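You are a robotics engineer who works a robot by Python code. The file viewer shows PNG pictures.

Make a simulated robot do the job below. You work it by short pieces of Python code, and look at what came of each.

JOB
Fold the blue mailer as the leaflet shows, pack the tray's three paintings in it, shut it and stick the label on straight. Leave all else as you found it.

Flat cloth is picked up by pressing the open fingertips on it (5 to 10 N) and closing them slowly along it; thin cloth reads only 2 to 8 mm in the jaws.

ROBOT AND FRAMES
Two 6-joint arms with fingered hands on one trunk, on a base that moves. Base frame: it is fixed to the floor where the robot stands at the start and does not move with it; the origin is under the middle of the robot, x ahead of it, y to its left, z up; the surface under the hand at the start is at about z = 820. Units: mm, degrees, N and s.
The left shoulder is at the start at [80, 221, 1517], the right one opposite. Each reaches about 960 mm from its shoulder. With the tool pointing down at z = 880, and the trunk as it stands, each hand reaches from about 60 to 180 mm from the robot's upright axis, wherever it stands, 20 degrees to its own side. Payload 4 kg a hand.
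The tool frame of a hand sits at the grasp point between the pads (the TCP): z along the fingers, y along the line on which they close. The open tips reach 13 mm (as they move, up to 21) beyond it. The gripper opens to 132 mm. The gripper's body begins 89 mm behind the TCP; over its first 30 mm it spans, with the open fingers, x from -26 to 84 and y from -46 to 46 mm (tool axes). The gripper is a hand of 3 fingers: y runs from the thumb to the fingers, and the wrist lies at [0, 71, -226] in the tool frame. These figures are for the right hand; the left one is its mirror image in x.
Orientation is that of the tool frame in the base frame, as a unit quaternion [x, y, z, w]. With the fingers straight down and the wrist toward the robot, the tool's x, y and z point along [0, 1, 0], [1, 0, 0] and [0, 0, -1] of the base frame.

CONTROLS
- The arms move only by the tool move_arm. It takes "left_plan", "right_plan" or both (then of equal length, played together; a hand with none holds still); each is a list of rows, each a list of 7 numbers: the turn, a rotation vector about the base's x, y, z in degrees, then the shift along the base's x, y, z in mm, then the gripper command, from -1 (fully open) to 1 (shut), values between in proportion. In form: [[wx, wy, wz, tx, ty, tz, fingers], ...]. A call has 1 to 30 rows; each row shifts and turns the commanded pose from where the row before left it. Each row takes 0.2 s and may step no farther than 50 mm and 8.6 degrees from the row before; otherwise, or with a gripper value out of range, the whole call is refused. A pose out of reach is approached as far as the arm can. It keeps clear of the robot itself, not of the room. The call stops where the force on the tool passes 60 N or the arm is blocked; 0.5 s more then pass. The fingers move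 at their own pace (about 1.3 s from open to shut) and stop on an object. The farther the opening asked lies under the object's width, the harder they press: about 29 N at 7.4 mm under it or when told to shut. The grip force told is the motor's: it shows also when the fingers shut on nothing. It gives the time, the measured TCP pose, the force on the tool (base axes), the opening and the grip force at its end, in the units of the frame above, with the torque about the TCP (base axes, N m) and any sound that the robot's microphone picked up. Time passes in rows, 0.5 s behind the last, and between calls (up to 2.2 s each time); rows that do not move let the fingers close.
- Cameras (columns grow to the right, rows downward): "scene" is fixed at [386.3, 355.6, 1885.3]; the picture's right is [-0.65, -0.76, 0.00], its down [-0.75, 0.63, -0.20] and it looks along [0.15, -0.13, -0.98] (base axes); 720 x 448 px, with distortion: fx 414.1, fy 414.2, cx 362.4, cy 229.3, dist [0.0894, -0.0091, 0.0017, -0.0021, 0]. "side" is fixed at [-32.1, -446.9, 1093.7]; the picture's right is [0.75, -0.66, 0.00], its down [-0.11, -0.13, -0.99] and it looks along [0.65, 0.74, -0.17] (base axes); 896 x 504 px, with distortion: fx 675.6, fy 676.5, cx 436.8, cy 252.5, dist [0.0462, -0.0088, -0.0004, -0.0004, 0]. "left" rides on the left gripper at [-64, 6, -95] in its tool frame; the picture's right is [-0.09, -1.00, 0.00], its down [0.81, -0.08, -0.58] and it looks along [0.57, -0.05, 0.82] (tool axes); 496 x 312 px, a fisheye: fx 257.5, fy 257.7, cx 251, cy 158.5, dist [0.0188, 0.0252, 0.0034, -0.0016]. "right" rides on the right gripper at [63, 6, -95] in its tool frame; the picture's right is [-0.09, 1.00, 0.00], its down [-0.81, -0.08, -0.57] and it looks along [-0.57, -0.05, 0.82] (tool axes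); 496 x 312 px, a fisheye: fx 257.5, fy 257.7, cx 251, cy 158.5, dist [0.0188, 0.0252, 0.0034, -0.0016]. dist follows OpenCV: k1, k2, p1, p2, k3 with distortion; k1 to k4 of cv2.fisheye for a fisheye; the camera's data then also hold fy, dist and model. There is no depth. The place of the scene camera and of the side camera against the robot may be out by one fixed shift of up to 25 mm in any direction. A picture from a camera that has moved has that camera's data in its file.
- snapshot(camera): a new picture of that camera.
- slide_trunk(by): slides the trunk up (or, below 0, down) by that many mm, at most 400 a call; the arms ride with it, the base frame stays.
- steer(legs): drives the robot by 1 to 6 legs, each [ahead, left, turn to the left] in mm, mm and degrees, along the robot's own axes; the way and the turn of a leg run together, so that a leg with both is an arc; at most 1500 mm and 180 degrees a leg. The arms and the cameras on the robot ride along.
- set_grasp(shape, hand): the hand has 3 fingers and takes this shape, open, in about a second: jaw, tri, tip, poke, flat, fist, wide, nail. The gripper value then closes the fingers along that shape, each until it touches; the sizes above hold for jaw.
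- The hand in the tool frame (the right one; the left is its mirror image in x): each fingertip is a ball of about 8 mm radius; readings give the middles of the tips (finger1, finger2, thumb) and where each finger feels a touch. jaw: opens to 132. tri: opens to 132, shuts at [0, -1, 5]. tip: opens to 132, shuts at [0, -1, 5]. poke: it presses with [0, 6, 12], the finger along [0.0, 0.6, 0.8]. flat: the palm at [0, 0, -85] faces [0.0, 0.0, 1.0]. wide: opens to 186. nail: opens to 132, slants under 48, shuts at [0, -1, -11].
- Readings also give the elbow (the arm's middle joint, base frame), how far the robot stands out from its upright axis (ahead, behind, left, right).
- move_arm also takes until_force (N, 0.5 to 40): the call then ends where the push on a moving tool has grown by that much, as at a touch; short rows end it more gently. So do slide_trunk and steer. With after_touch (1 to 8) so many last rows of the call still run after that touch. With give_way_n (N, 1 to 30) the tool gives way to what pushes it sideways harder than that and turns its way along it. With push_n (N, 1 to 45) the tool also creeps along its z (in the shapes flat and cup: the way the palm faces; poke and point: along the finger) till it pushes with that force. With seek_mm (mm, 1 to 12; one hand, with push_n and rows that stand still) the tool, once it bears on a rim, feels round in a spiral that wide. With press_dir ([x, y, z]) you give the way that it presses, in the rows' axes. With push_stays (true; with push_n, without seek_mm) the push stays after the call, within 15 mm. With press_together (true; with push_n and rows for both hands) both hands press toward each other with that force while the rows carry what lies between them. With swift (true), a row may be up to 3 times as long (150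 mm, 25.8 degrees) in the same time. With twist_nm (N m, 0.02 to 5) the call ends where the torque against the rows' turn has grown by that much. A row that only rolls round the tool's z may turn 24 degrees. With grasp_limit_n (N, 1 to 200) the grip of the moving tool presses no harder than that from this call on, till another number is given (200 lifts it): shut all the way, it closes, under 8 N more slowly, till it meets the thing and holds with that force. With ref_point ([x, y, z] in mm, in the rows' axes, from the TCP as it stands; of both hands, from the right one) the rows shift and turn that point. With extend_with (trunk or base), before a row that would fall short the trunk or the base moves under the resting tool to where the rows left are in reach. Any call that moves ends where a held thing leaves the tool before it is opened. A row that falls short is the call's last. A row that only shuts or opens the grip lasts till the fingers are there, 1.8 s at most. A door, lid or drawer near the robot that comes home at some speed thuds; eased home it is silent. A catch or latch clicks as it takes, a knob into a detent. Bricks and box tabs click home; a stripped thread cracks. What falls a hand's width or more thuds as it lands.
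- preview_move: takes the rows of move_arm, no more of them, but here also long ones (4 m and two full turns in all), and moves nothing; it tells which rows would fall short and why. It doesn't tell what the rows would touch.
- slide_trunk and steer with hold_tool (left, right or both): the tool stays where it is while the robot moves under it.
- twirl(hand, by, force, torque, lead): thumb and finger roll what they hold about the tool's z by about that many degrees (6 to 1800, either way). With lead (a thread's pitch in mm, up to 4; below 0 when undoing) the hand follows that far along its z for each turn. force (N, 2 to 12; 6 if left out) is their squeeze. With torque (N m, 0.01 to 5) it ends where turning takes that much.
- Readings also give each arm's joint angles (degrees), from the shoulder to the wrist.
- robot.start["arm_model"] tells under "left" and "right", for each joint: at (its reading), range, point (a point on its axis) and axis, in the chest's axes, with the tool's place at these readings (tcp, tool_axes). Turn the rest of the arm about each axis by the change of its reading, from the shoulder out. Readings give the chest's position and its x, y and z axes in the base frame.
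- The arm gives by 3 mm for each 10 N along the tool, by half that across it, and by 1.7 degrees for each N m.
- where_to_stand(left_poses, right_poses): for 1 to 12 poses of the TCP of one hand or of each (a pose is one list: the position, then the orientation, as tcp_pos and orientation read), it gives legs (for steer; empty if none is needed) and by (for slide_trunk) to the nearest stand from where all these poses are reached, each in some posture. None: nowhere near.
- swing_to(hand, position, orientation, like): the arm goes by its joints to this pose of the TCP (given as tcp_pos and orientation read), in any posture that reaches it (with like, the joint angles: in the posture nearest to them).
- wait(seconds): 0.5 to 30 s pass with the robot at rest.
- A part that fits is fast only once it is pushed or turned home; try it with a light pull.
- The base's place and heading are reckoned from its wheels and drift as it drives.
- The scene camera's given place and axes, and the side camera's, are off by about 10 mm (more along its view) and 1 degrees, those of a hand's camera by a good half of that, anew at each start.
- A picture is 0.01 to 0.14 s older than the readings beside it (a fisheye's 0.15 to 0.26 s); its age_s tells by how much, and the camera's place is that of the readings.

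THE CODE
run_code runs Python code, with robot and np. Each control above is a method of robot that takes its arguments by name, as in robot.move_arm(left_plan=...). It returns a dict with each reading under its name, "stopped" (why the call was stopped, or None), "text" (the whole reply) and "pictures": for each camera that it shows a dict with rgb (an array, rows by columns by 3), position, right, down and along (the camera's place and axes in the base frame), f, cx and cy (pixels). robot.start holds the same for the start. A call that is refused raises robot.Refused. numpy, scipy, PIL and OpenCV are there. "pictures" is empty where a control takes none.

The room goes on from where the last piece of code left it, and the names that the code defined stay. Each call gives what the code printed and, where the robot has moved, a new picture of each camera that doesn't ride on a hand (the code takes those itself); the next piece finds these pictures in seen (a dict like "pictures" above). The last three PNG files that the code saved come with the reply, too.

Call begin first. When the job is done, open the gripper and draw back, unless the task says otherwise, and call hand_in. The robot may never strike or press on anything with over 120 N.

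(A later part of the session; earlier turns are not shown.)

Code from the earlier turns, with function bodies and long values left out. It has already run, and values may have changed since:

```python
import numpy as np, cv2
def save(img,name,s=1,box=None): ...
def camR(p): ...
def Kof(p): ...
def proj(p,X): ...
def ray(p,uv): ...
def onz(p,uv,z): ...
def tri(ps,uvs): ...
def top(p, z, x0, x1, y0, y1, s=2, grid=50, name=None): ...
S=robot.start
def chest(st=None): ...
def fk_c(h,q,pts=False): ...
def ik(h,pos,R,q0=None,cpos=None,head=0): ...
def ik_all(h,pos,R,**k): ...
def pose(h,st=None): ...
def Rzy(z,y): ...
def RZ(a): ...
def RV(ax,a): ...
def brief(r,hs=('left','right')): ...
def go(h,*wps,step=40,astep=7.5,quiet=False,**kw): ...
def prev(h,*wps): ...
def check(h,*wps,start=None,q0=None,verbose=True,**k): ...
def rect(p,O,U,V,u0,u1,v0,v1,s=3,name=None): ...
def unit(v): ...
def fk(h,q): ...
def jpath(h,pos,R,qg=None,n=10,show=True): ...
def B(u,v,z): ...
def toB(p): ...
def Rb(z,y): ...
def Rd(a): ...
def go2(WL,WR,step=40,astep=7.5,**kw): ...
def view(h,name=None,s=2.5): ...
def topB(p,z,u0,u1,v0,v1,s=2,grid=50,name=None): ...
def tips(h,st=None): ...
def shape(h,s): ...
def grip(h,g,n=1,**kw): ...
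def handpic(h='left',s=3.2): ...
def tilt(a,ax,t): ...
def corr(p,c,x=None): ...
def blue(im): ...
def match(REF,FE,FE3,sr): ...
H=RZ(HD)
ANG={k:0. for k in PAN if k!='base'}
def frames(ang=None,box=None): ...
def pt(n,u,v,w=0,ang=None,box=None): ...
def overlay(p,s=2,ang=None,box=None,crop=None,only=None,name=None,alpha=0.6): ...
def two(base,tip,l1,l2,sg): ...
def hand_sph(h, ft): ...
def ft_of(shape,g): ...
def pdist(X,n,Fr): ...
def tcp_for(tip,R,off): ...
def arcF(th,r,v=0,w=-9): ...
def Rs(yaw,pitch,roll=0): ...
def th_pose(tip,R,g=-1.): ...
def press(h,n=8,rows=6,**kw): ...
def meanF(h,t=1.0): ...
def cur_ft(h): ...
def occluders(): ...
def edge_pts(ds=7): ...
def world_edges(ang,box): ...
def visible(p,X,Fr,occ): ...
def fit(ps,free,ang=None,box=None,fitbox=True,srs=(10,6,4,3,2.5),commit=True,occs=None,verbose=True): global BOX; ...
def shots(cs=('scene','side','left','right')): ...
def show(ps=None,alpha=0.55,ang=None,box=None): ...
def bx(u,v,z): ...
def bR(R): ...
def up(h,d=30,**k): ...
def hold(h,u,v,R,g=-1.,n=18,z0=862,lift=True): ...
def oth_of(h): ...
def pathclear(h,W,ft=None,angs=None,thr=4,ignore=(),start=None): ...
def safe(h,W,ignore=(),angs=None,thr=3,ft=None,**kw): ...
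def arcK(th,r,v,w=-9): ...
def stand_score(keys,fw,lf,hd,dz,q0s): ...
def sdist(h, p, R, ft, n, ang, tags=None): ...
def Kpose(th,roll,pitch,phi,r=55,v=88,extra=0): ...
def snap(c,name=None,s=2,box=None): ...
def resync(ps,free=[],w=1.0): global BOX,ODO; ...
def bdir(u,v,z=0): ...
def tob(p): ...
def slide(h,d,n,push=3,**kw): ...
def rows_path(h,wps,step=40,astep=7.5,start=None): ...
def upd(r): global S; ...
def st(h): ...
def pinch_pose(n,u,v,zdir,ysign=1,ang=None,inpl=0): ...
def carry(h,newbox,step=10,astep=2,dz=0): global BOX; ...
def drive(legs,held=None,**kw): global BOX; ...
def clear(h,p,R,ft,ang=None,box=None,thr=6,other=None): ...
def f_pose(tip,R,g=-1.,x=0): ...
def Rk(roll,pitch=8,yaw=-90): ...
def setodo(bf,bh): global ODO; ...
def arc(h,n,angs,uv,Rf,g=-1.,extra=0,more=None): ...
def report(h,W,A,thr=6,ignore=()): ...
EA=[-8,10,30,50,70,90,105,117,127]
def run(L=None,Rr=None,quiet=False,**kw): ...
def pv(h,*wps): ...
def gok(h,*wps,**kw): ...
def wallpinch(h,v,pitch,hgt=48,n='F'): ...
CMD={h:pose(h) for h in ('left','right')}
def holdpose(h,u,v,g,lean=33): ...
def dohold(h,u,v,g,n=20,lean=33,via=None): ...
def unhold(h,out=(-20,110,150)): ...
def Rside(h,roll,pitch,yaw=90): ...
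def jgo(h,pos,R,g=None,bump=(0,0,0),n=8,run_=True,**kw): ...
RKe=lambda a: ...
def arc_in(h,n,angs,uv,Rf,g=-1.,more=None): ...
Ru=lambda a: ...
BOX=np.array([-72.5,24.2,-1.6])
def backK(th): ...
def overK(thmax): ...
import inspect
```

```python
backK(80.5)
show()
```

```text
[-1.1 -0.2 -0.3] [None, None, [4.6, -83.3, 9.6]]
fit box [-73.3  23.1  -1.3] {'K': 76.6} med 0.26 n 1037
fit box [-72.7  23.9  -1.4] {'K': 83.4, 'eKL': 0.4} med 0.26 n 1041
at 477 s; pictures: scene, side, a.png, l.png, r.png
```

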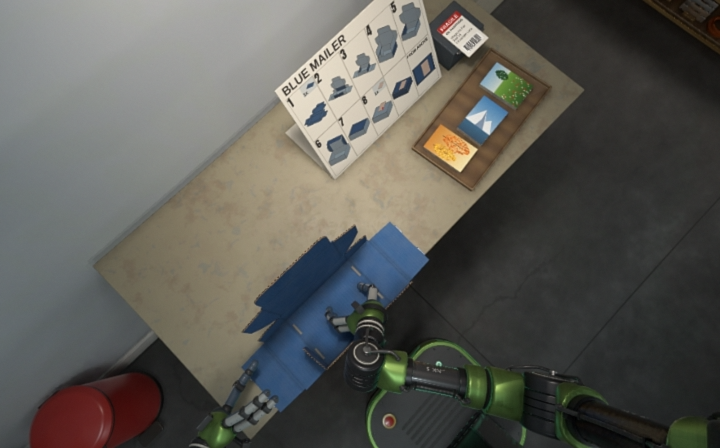

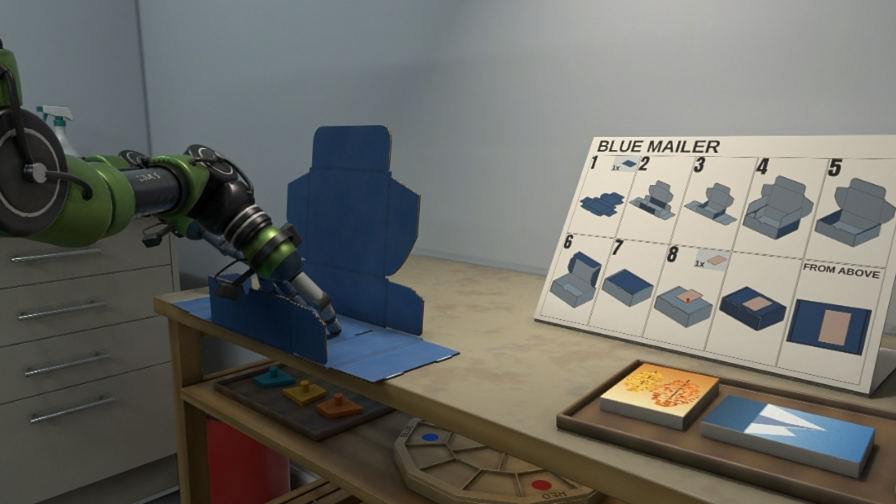

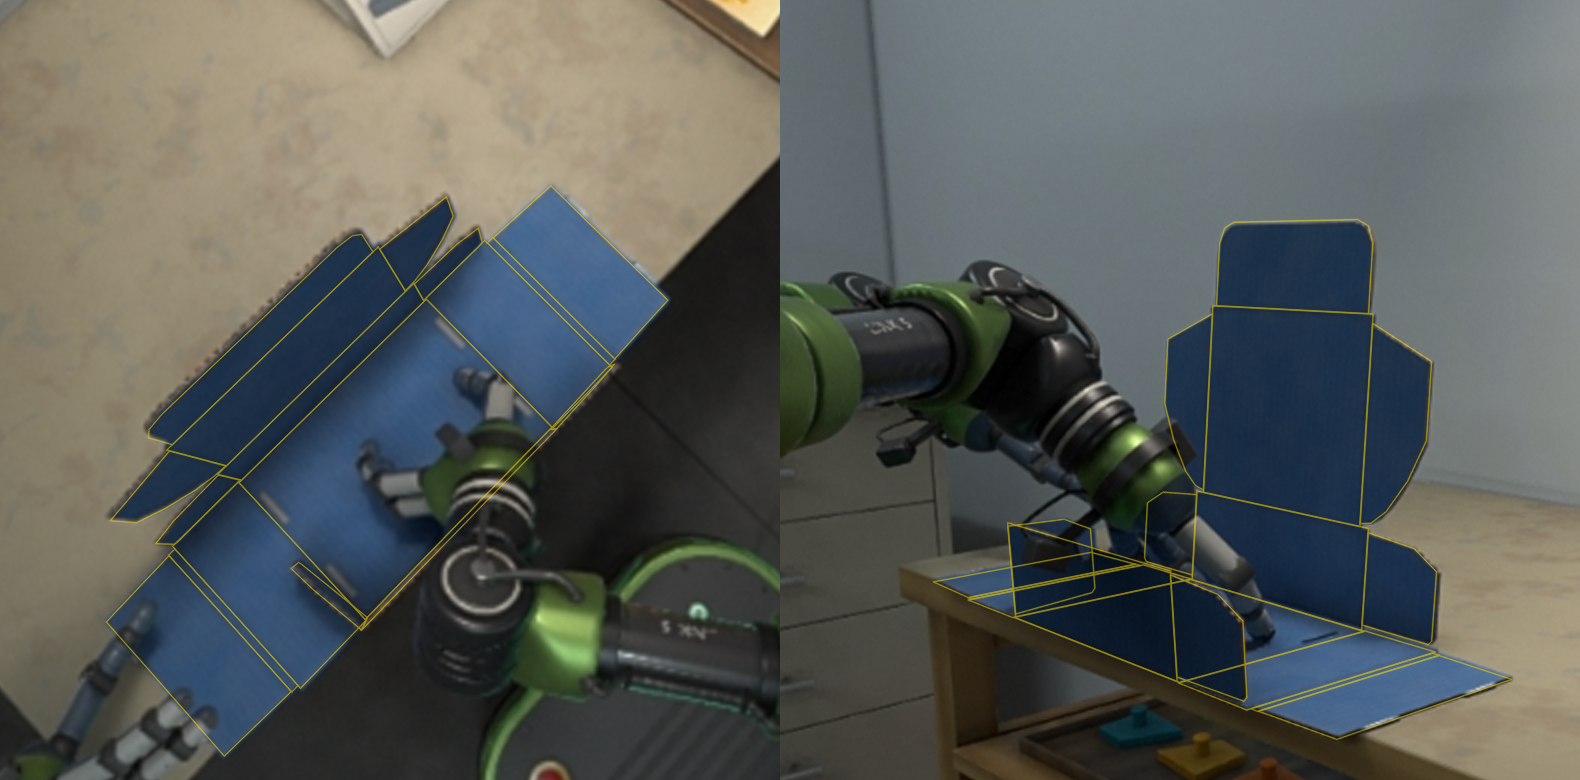

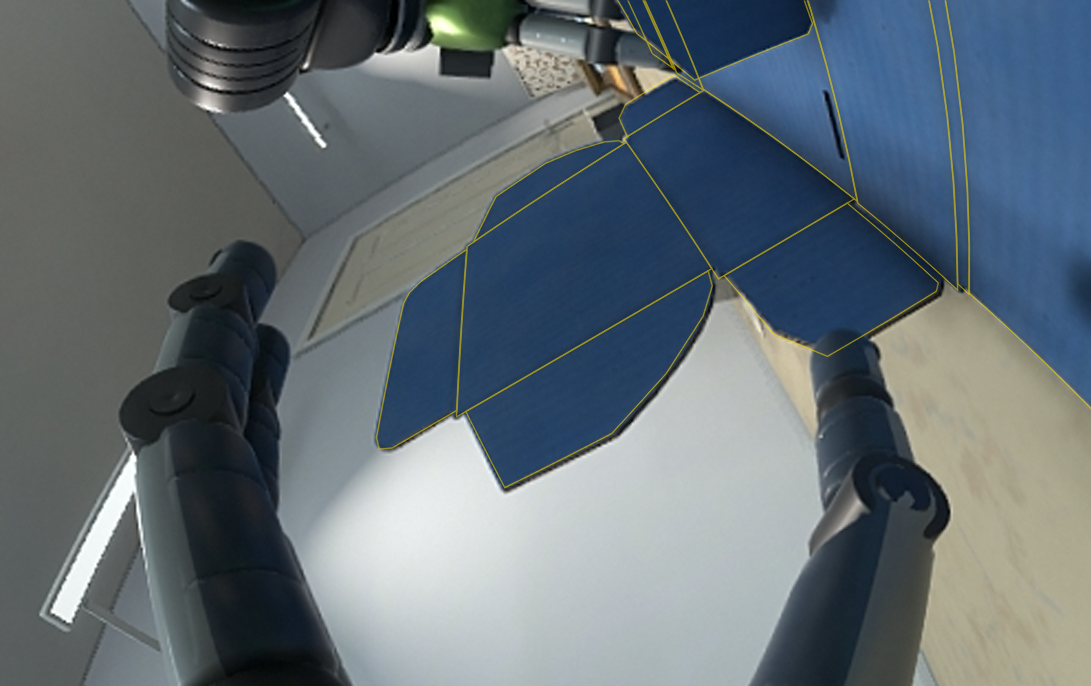

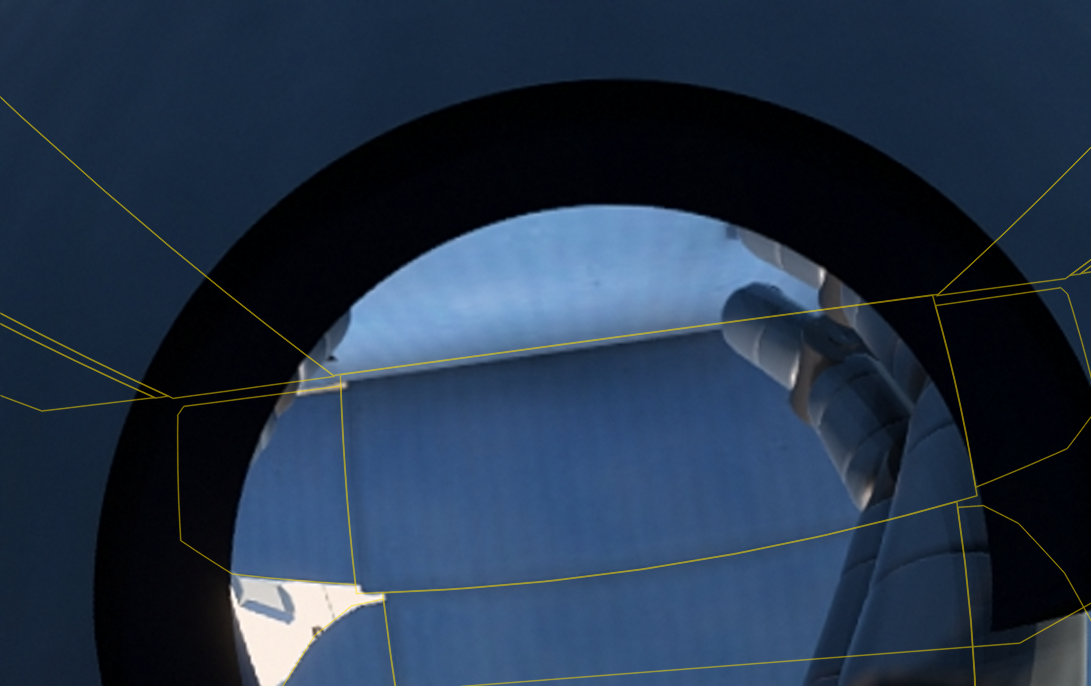

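```python
print(EA)
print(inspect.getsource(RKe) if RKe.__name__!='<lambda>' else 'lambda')
WeK,AeK=arc('left','eKL',EA,(101,158),RKe,more={'K':89})
report('left',WeK,AeK)
for w in WeK: print(np.round(tob(w[0]),0))
print(pv('left',th_pose(bx(40,215,880),RKe(0)),th_pose(bx(97,205,852),RKe(0)),*WeK))
```

```text
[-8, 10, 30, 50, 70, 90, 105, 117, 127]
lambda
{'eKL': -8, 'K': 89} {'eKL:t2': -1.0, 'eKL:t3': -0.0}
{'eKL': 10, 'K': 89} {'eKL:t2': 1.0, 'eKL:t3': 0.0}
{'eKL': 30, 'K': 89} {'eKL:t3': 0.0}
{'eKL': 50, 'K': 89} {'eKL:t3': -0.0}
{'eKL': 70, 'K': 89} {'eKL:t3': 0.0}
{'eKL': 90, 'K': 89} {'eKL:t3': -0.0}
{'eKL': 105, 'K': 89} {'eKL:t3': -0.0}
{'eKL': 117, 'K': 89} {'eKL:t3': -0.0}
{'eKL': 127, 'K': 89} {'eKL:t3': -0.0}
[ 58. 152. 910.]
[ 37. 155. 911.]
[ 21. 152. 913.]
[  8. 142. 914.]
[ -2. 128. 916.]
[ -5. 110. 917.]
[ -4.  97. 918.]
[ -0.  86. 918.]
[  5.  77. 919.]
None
at 477 s; pictures: scene, side
```

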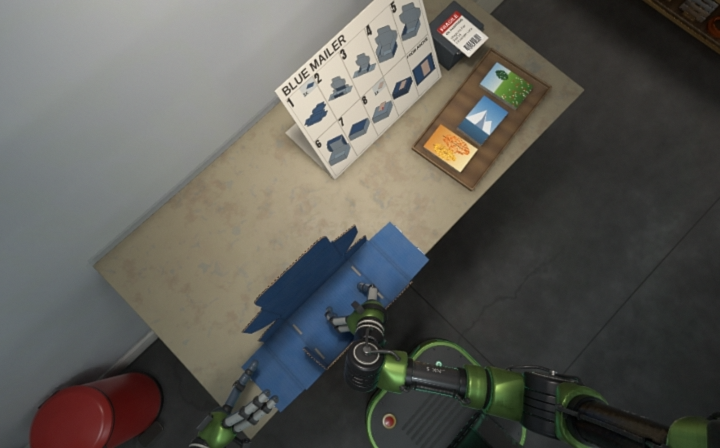

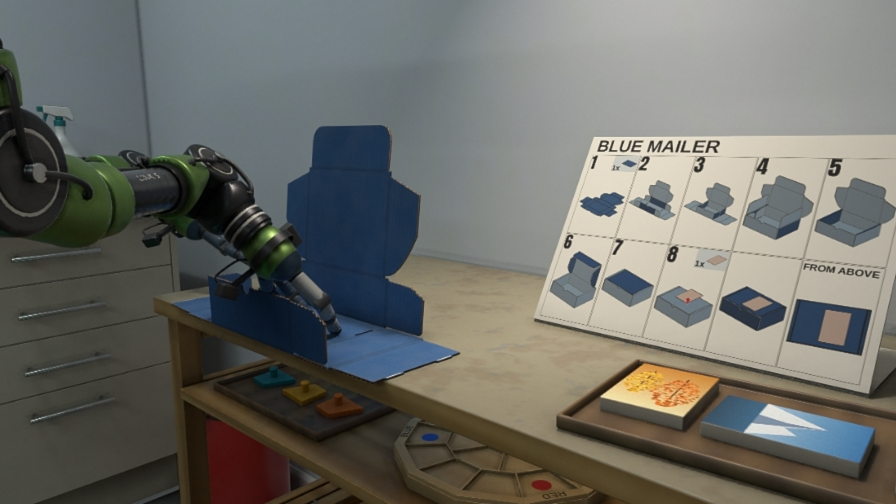

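```python
safe('left',[th_pose(bx(40,215,880),RKe(0)),th_pose(bx(100,205,852),RKe(0))],step=15)
gok('left',*WeK,step=6,astep=5,quiet=True);print(meanF('left',.5),S.get('left_touch'))
fit([snap('left'),snap('side'),snap('scene')],['K','eKL'],{'K':90,'eKL':125},fitbox=False,commit=False)
gok('left',WeK[7],WeK[6],WeK[5],WeK[4],th_pose(bx(15,175,885),RKe(100)),step=8,astep=5,quiet=True)
ps=shots();fit(ps[:3],['K','eKL','eFL'],{'K':90,'eKL':86});show()
```

```text
[ 0.   1.3 -0.6] [None, None, [5.5, -83.5, 10.0]]
fit box [-72.7  23.9  -1.4] {'K': 89.0, 'eKL': 137.0} med 0.27 n 922
fit box [-72.8  24.3  -1.5] {'K': 88.8, 'eKL': 87.2, 'eFL': 81.5} med 0.32 n 1089
at 491 s; pictures: scene, side, a.png, l.png, r.png
```

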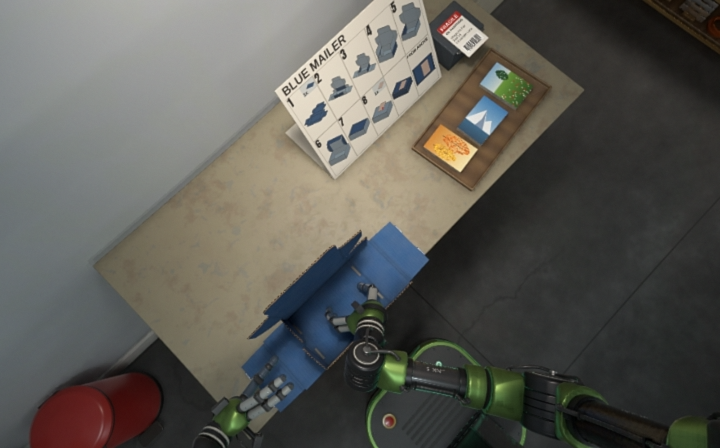

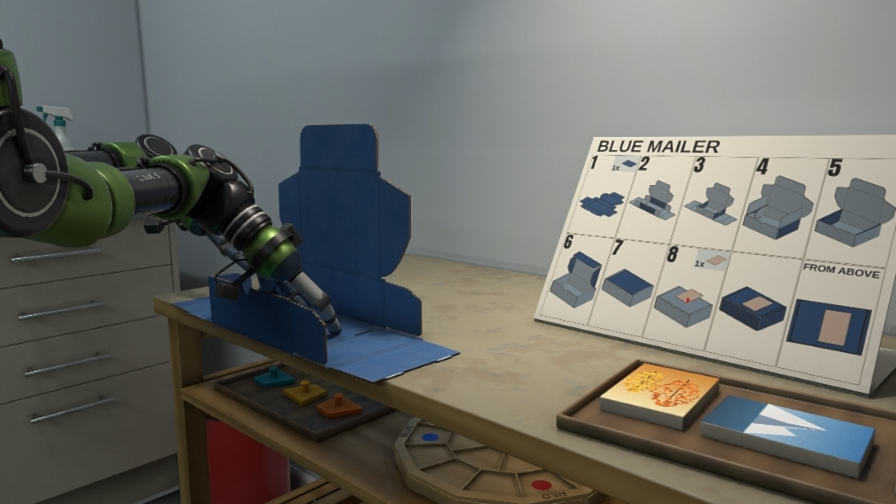

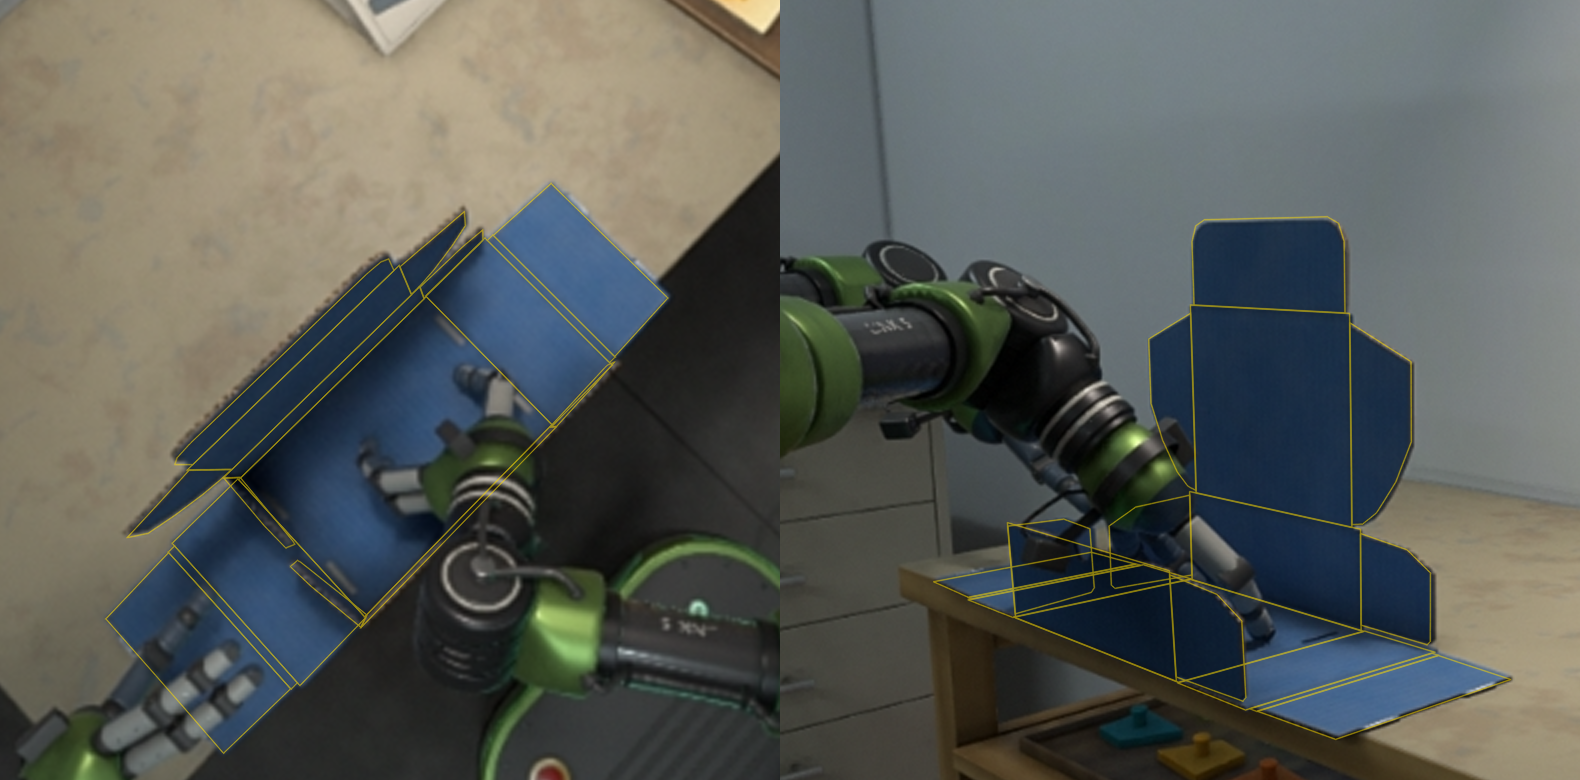

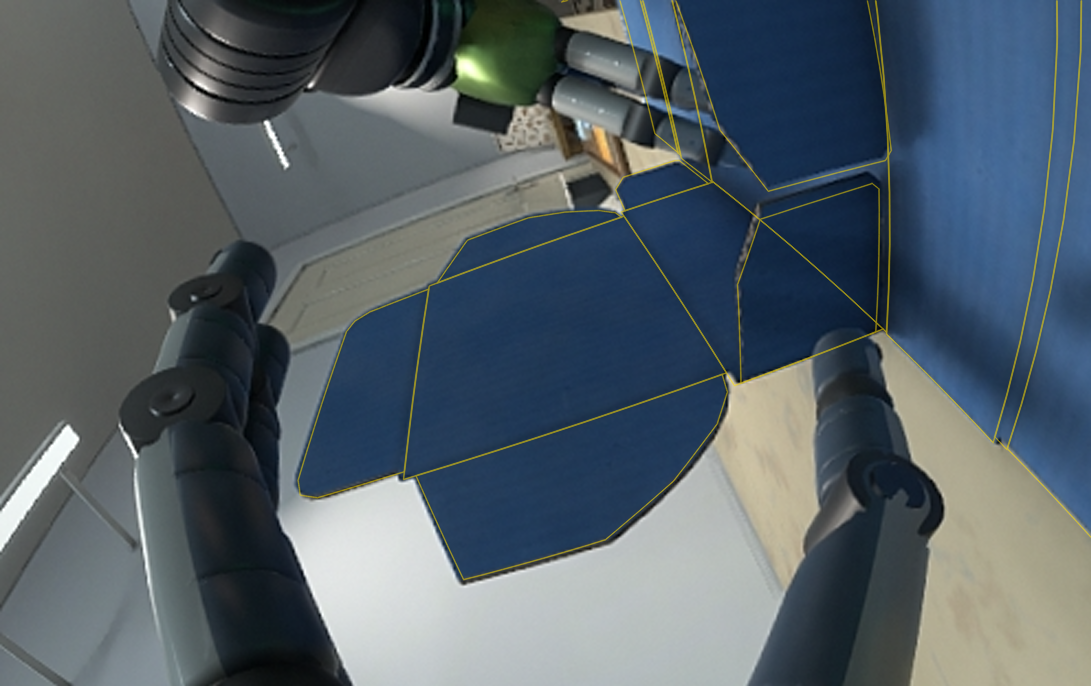

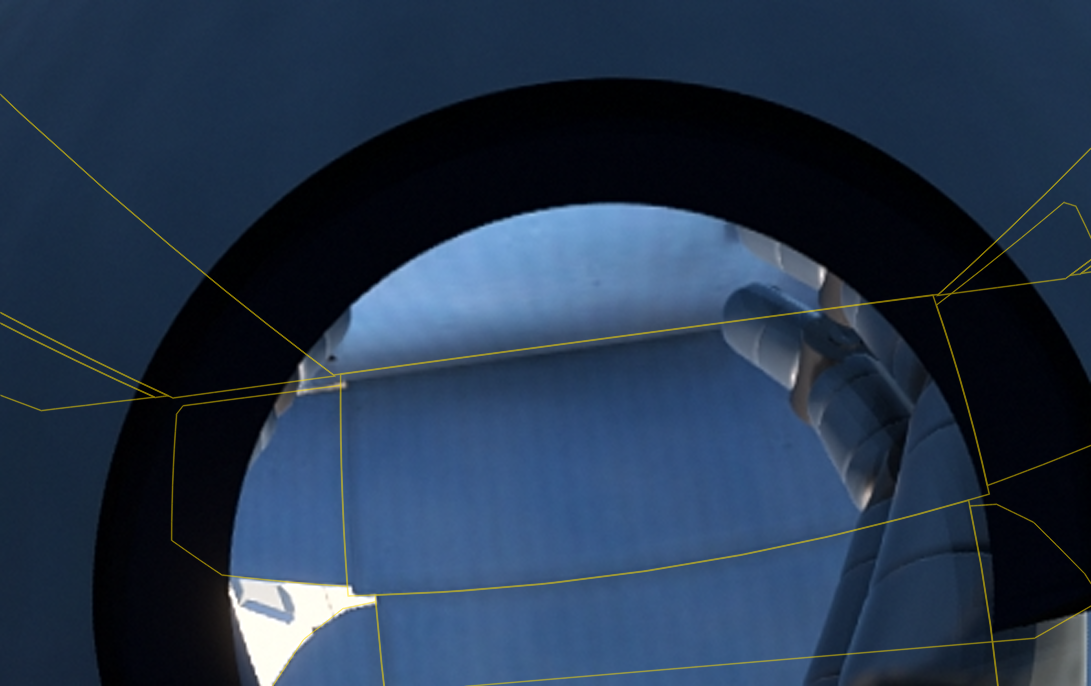

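```python
for a in (0,50,100,127):
    R=RKe(a);print(a,np.round(H.T@R[:,2],2),np.round(H.T@R[:,1],2))
Mx=H@RZ(BOX[2])@np.diag([1,-1,1])@RZ(-BOX[2])@H.T
def mirR(R):
    Mx=bR(H)@np.diag([1,-1,1])@bR(H).T
    return Mx@R@np.diag([-1,1,1])
print(np.round(bR(H),3),np.round(H,3))
RKeR=lambda a: mirR(RKe(a))
WeKR,AeKR=arc('right','eKR',EA,(101,-158),RKeR)
report('right',WeKR,AeKR)
WeFR,AeFR=arc('right','eFR',EA,(-103,-158),Rside('right',0,10,68))
report('right',WeFR,AeFR)
print(S['right_joints'] if 'right_joints' in S else list(S.keys()))
```

```text
0 [-0.  -1.  -0.1] [-0.5 -0.1  0.8]
50 [-0.  -1.  -0.1] [-0.5 -0.1  0.9]
100 [-0.  -1.  -0.1] [-0.4 -0.1  0.9]
127 [-0.  -1.  -0.1] [-0.3 -0.1  0.9]
[[ 1.  -0.1  0. ]
 [ 0.1  1.   0. ]
 [ 0.   0.   1. ]] [[ 1.  -0.1  0. ]
 [ 0.1  1.   0. ]
 [ 0.   0.   1. ]]
{'eKR': -8} {'eKR:t2': -1.0, 'eKR:t3': -0.0}
{'eKR': 10} {'eKR:t2': 1.0, 'eKR:t3': -0.0}
{'eKR': 30} {'eKR:t3': 0.0}
{'eKR': 50} {'eKR:t3': 0.0}
{'eKR': 70} {'eKR:t3': 0.0}
{'eKR': 90} {'eKR:t3': -0.0}
{'eKR': 105} {'eKR:t3': -0.0}
{'eKR': 117} {'eKR:t3': -0.0}
{'eKR': 127} {'eKR:t3': 0.0}
{'eFR': -8} {'eFR:t2': 5.0, 'eFR:t3': 0.0}
{'eFR': 10} {'eFR:t3': -0.0}
{'eFR': 30} {'eFR:t3': 0.0}
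{'eFR': 50} {'eFR:t3': 0.0}
{'eFR': 70} {'eFR:t3': 0.0}
{'eFR': 90} {'eFR:t3': 0.0}
{'eFR': 105} {'eFR:t3': 0.0}
{'eFR': 117} {'eFR:t3': 0.0}
{'eFR': 127} {'eFR:t3': 0.0}
['stopped', 'text', 'clock', 'left_tcp_pos', 'left_orientation', 'left_force', 'left_wrist_torque', 'left_grip_width', 'left_grasp_force', 'left_shape', 'left_fingertips', 'left_joint angles', 'left_elbow', 'right_tcp_pos', 'right_orientation', 'right_force', 'right_still pressing with', 'right_wrist_torque', 'right_grip_width', 'right_grasp_force', 'right_shape', 'right_fingertips', 'right_touch', 'right_joint angles', 'right_elbow', "left joints allow a turn about the tool's z of", 'trunk travel left (down, up)', 'robot x, y, heading', 'stands out', 'chest position', 'chest axes', 'pictures']
at 491 s; pictures: none, as the robot has not moved
```

```python
p,R=CMD['left']
safe('left',[(p+bdir(-30,60,40),R)],step=20)
unhold('right')
st('right');st('left')
p,R,g=holdpose('left',-3,35,-0.2)
W=jgo('left',p+[0,0,130],R,g,bump=(0,40,40),run_=False)
print(pathclear('left',W,None,None,3,()),pv('left',*W))
for w in W: print(np.round(tob(w[0])))
```

```text
right [[-25.0, -97.0, 985.0], [-4.0, -98.0, 998.0], [-16.0, -194.0, 986.0]] F [-0.3  0.1  0.3] None
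left [[-80.0, 217.0, 1056.0], [-57.0, 215.0, 1065.0], [-12.0, 233.0, 922.0]] F [0.3 0.2 0.6] None
{'OTHER:wrist': (-24.0, 7)} left hand would fall short: row 8 (row 8: the arm would meet the other arm; short by 8.0 mm and 2.0 degrees; the last pose is in reach with the trunk moved by 50.0 mm; with extend_with the robot looks for a place from which the rows are in reach)
left fingertips at the last pose, as now bent (base frame): [[416.0, 354.0, 964.0], [436.0, 356.0, 977.0], [417.0, 504.0, 962.0]]
[-36. 205. 978.]
[-33. 186. 965.]
[-30. 169. 953.]
[-26. 152. 944.]
[-19. 132. 938.]
[-11. 106. 939.]
[ -4.  74. 949.]
[ -0.  35. 969.]
at 496 s; pictures: scene, side
```

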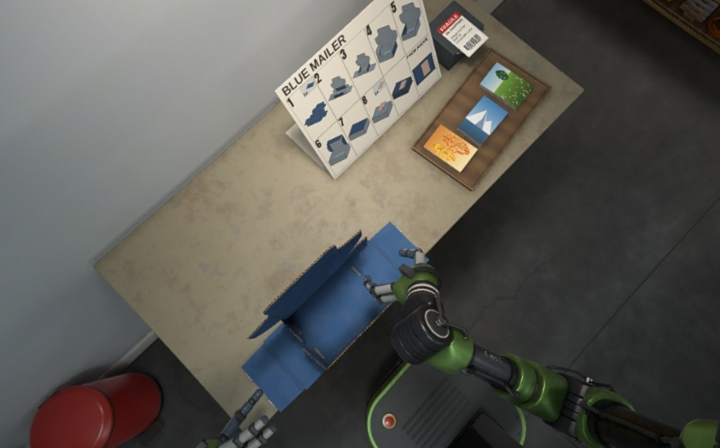

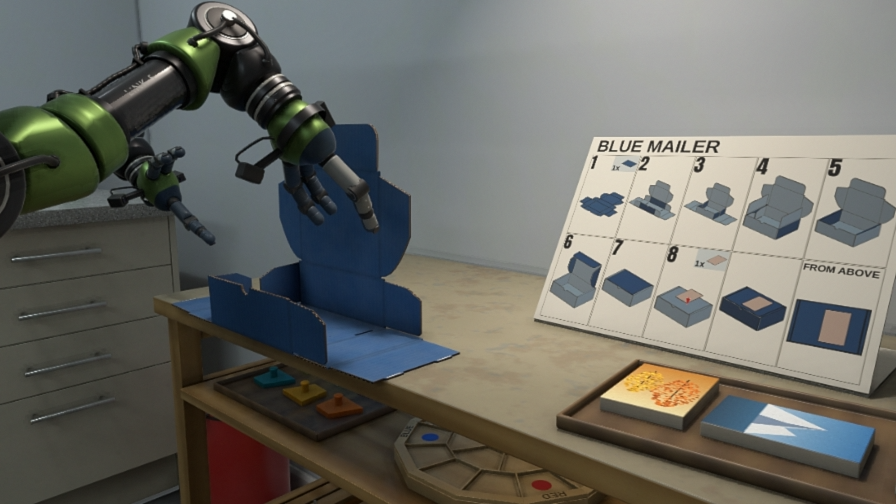

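```python
pr=th_pose(bx(-10,-250,930),RKeR(0))
W=jgo('right',pr[0],pr[1],-1.,bump=(0,-20,40),run_=False)
print(pathclear('right',W,None,None,3,()),pv('right',*W))
for w in W: print(np.round(tob(w[0])))
safe('right',W,step=35)
st('right')
p,R,g=holdpose('left',-3,35,-0.2)
W=jgo('left',p+[0,0,130],R,g,bump=(0,40,50),run_=False)
print(pathclear('left',W,None,None,3,()),pv('left',*W))
safe('left',W,step=35)
dohold('left',-3,35,-0.2,n=15)
ps=shots();fit(ps,['K','F','eKR','eFR']);show()
```

```text
{} None
[ -24. -157.  967.]
[ -31. -165.  955.]
[ -37. -171.  952.]
[ -41. -178.  955.]
[ -43. -186.  962.]
[ -44. -200.  971.]
[ -46. -219.  982.]
[ -50. -246.  994.]
right [[-102.0, -236.0, 1051.0], [-81.0, -234.0, 1064.0], [-13.0, -252.0, 932.0]] F [0.1 0.4 0.5] None
{} None
left [[-9.0, -14.0, 833.0], [12.0, -10.0, 846.0], [1.0, 83.0, 833.0]] F [-0.3  2.8 14.7] [[-15.8, 48.6, 13.4], None, [-4.8, -53.9, 13.1]]
fit box [-72.7  23.4  -1.2] {'K': 88.7, 'F': 88.3, 'eKR': -1.6, 'eFR': 0.1} med 0.27 n 965
at 510 s; pictures: scene, side, a.png, l.png, r.png
```

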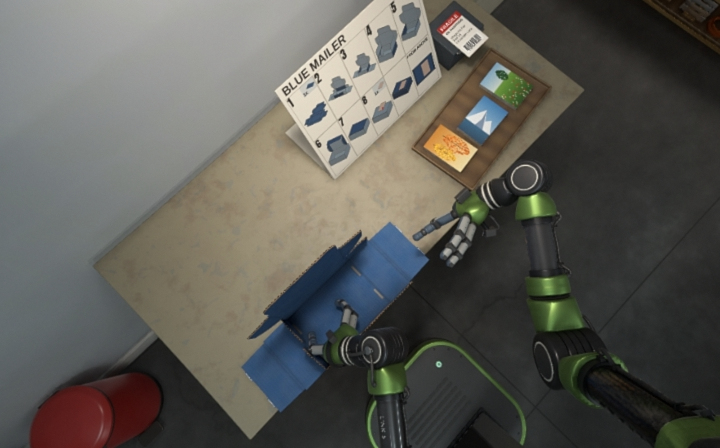

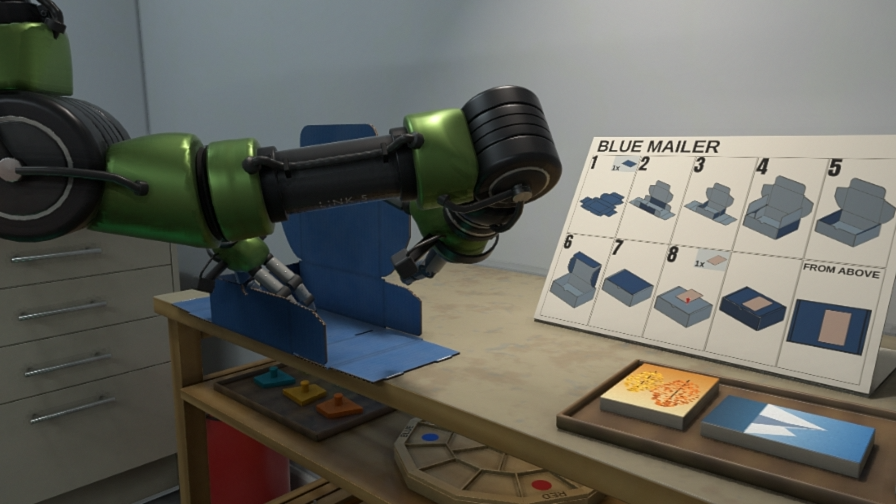

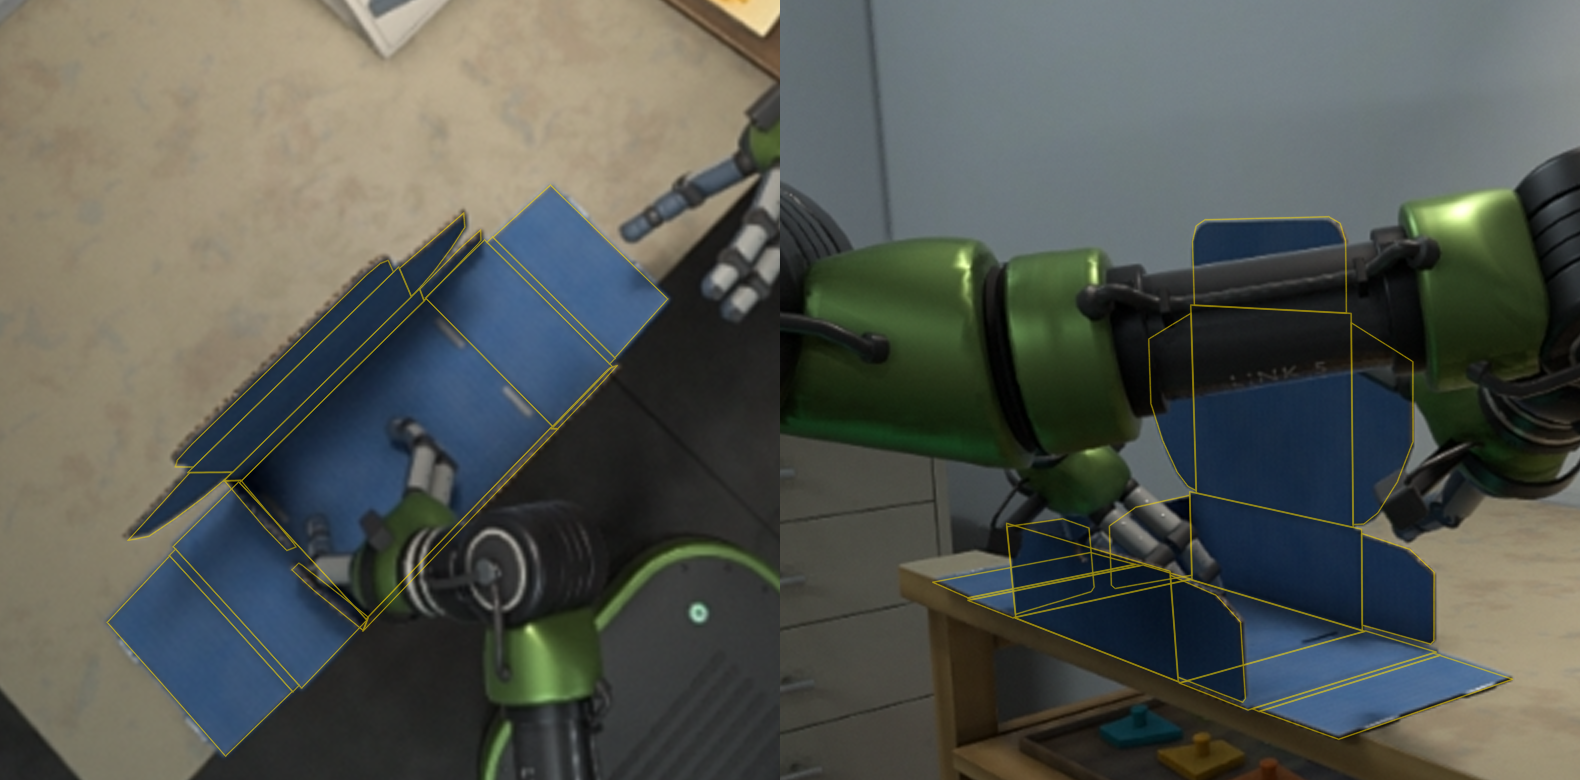

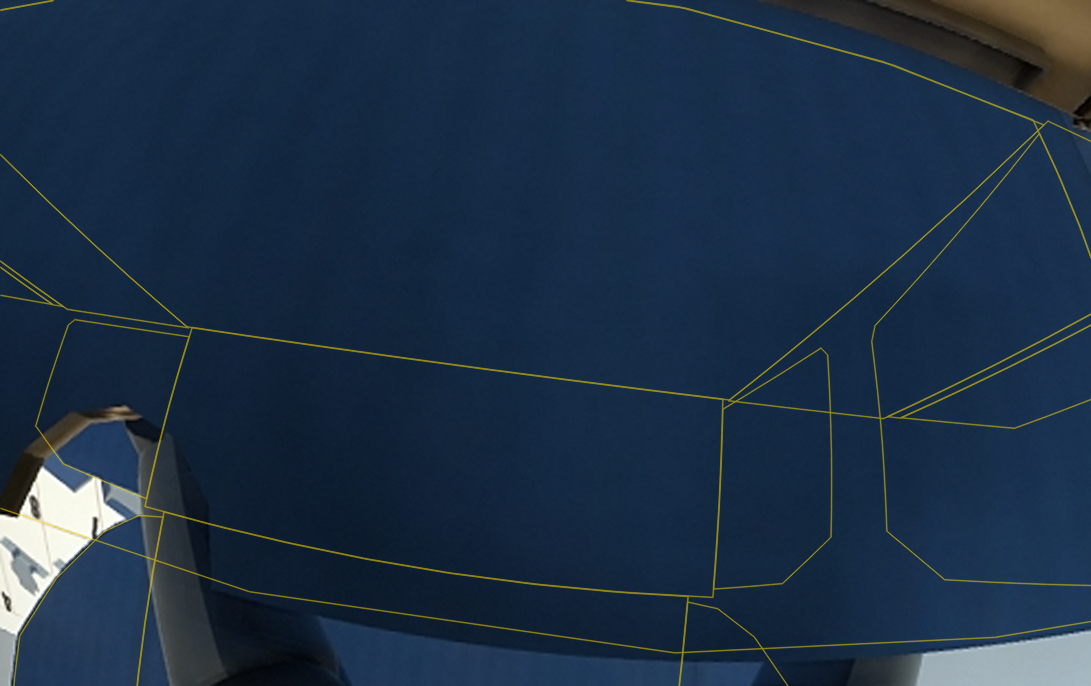

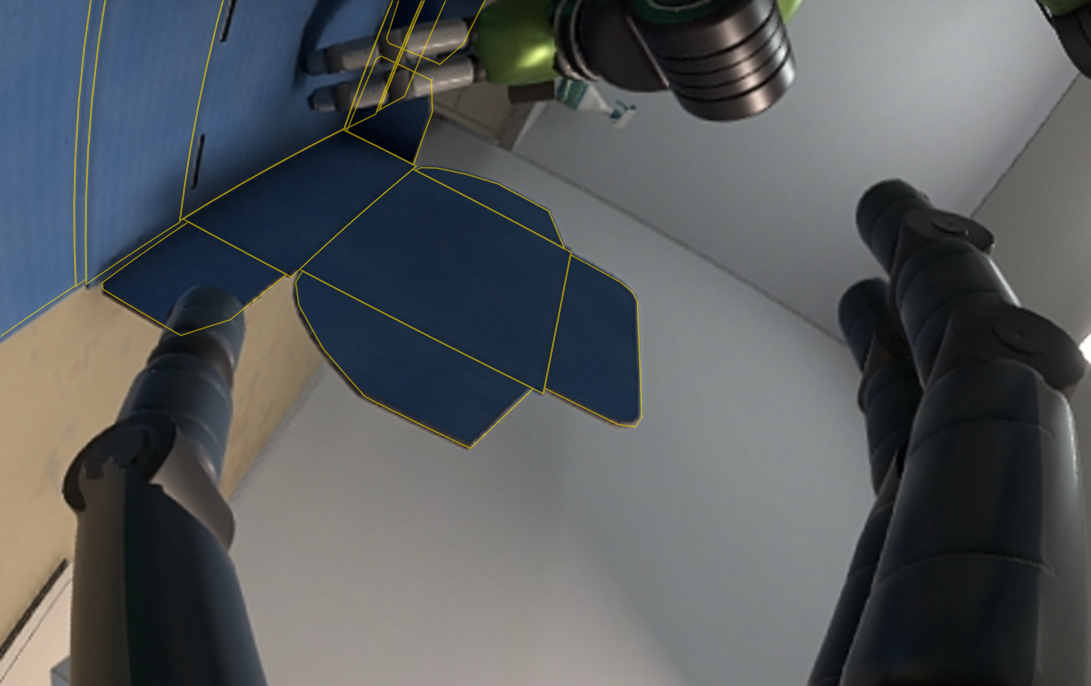

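```python
ANG['eKR']=0;ANG['eFR']=0
WeKR,AeKR=arc('right','eKR',EA,(101,-158),RKeR)
report('right',WeKR,AeKR)
app=[th_pose(bx(40,-215,880),RKeR(0)),th_pose(bx(100,-205,852),RKeR(0))]
print(pv('right',*app,*WeKR))
safe('right',app,step=15)
gok('right',*WeKR,step=6,astep=5,quiet=True);print(meanF('right',.5),S.get('right_touch'))
fit([snap('right'),snap('side'),snap('scene')],['K','eKR'],{'K':89,'eKR':130},fitbox=False,commit=False)
gok('right',WeKR[7],WeKR[6],WeKR[5],WeKR[4],th_pose(bx(15,-175,885),RKeR(100)),step=8,astep=5,quiet=True)
ps=shots();fit([ps[0],ps[1],ps[3]],['K','eKR'],{'K':89,'eKR':86});show()
```

```text
{'eKR': -8} {'eKR:t2': -1.0, 'eKR:t3': 0.0}
{'eKR': 10} {'eKR:t2': 1.0, 'eKR:t3': 0.0}
{'eKR': 30} {'eKR:t3': 0.0}
{'eKR': 50} {'eKR:t3': -0.0}
{'eKR': 70} {'eKR:t3': -0.0}
{'eKR': 90} {'eKR:t3': 0.0}
{'eKR': 105} {'eKR:t3': 0.0}
{'eKR': 117} {'eKR:t3': -0.0}
{'eKR': 127} {'eKR:t3': 0.0}
None
[-0.6 -1.4 -0.1] [None, None, [-5.6, -82.4, 9.7]]
fit box [-72.7  23.4  -1.2] {'K': 90.8, 'eKR': 124.4} med 0.29 n 764
fit box [-72.1  23.9  -1.1] {'K': 89.9, 'eKR': 90.3} med 0.27 n 839
at 525 s; pictures: scene, side, a.png, l.png, r.png
```

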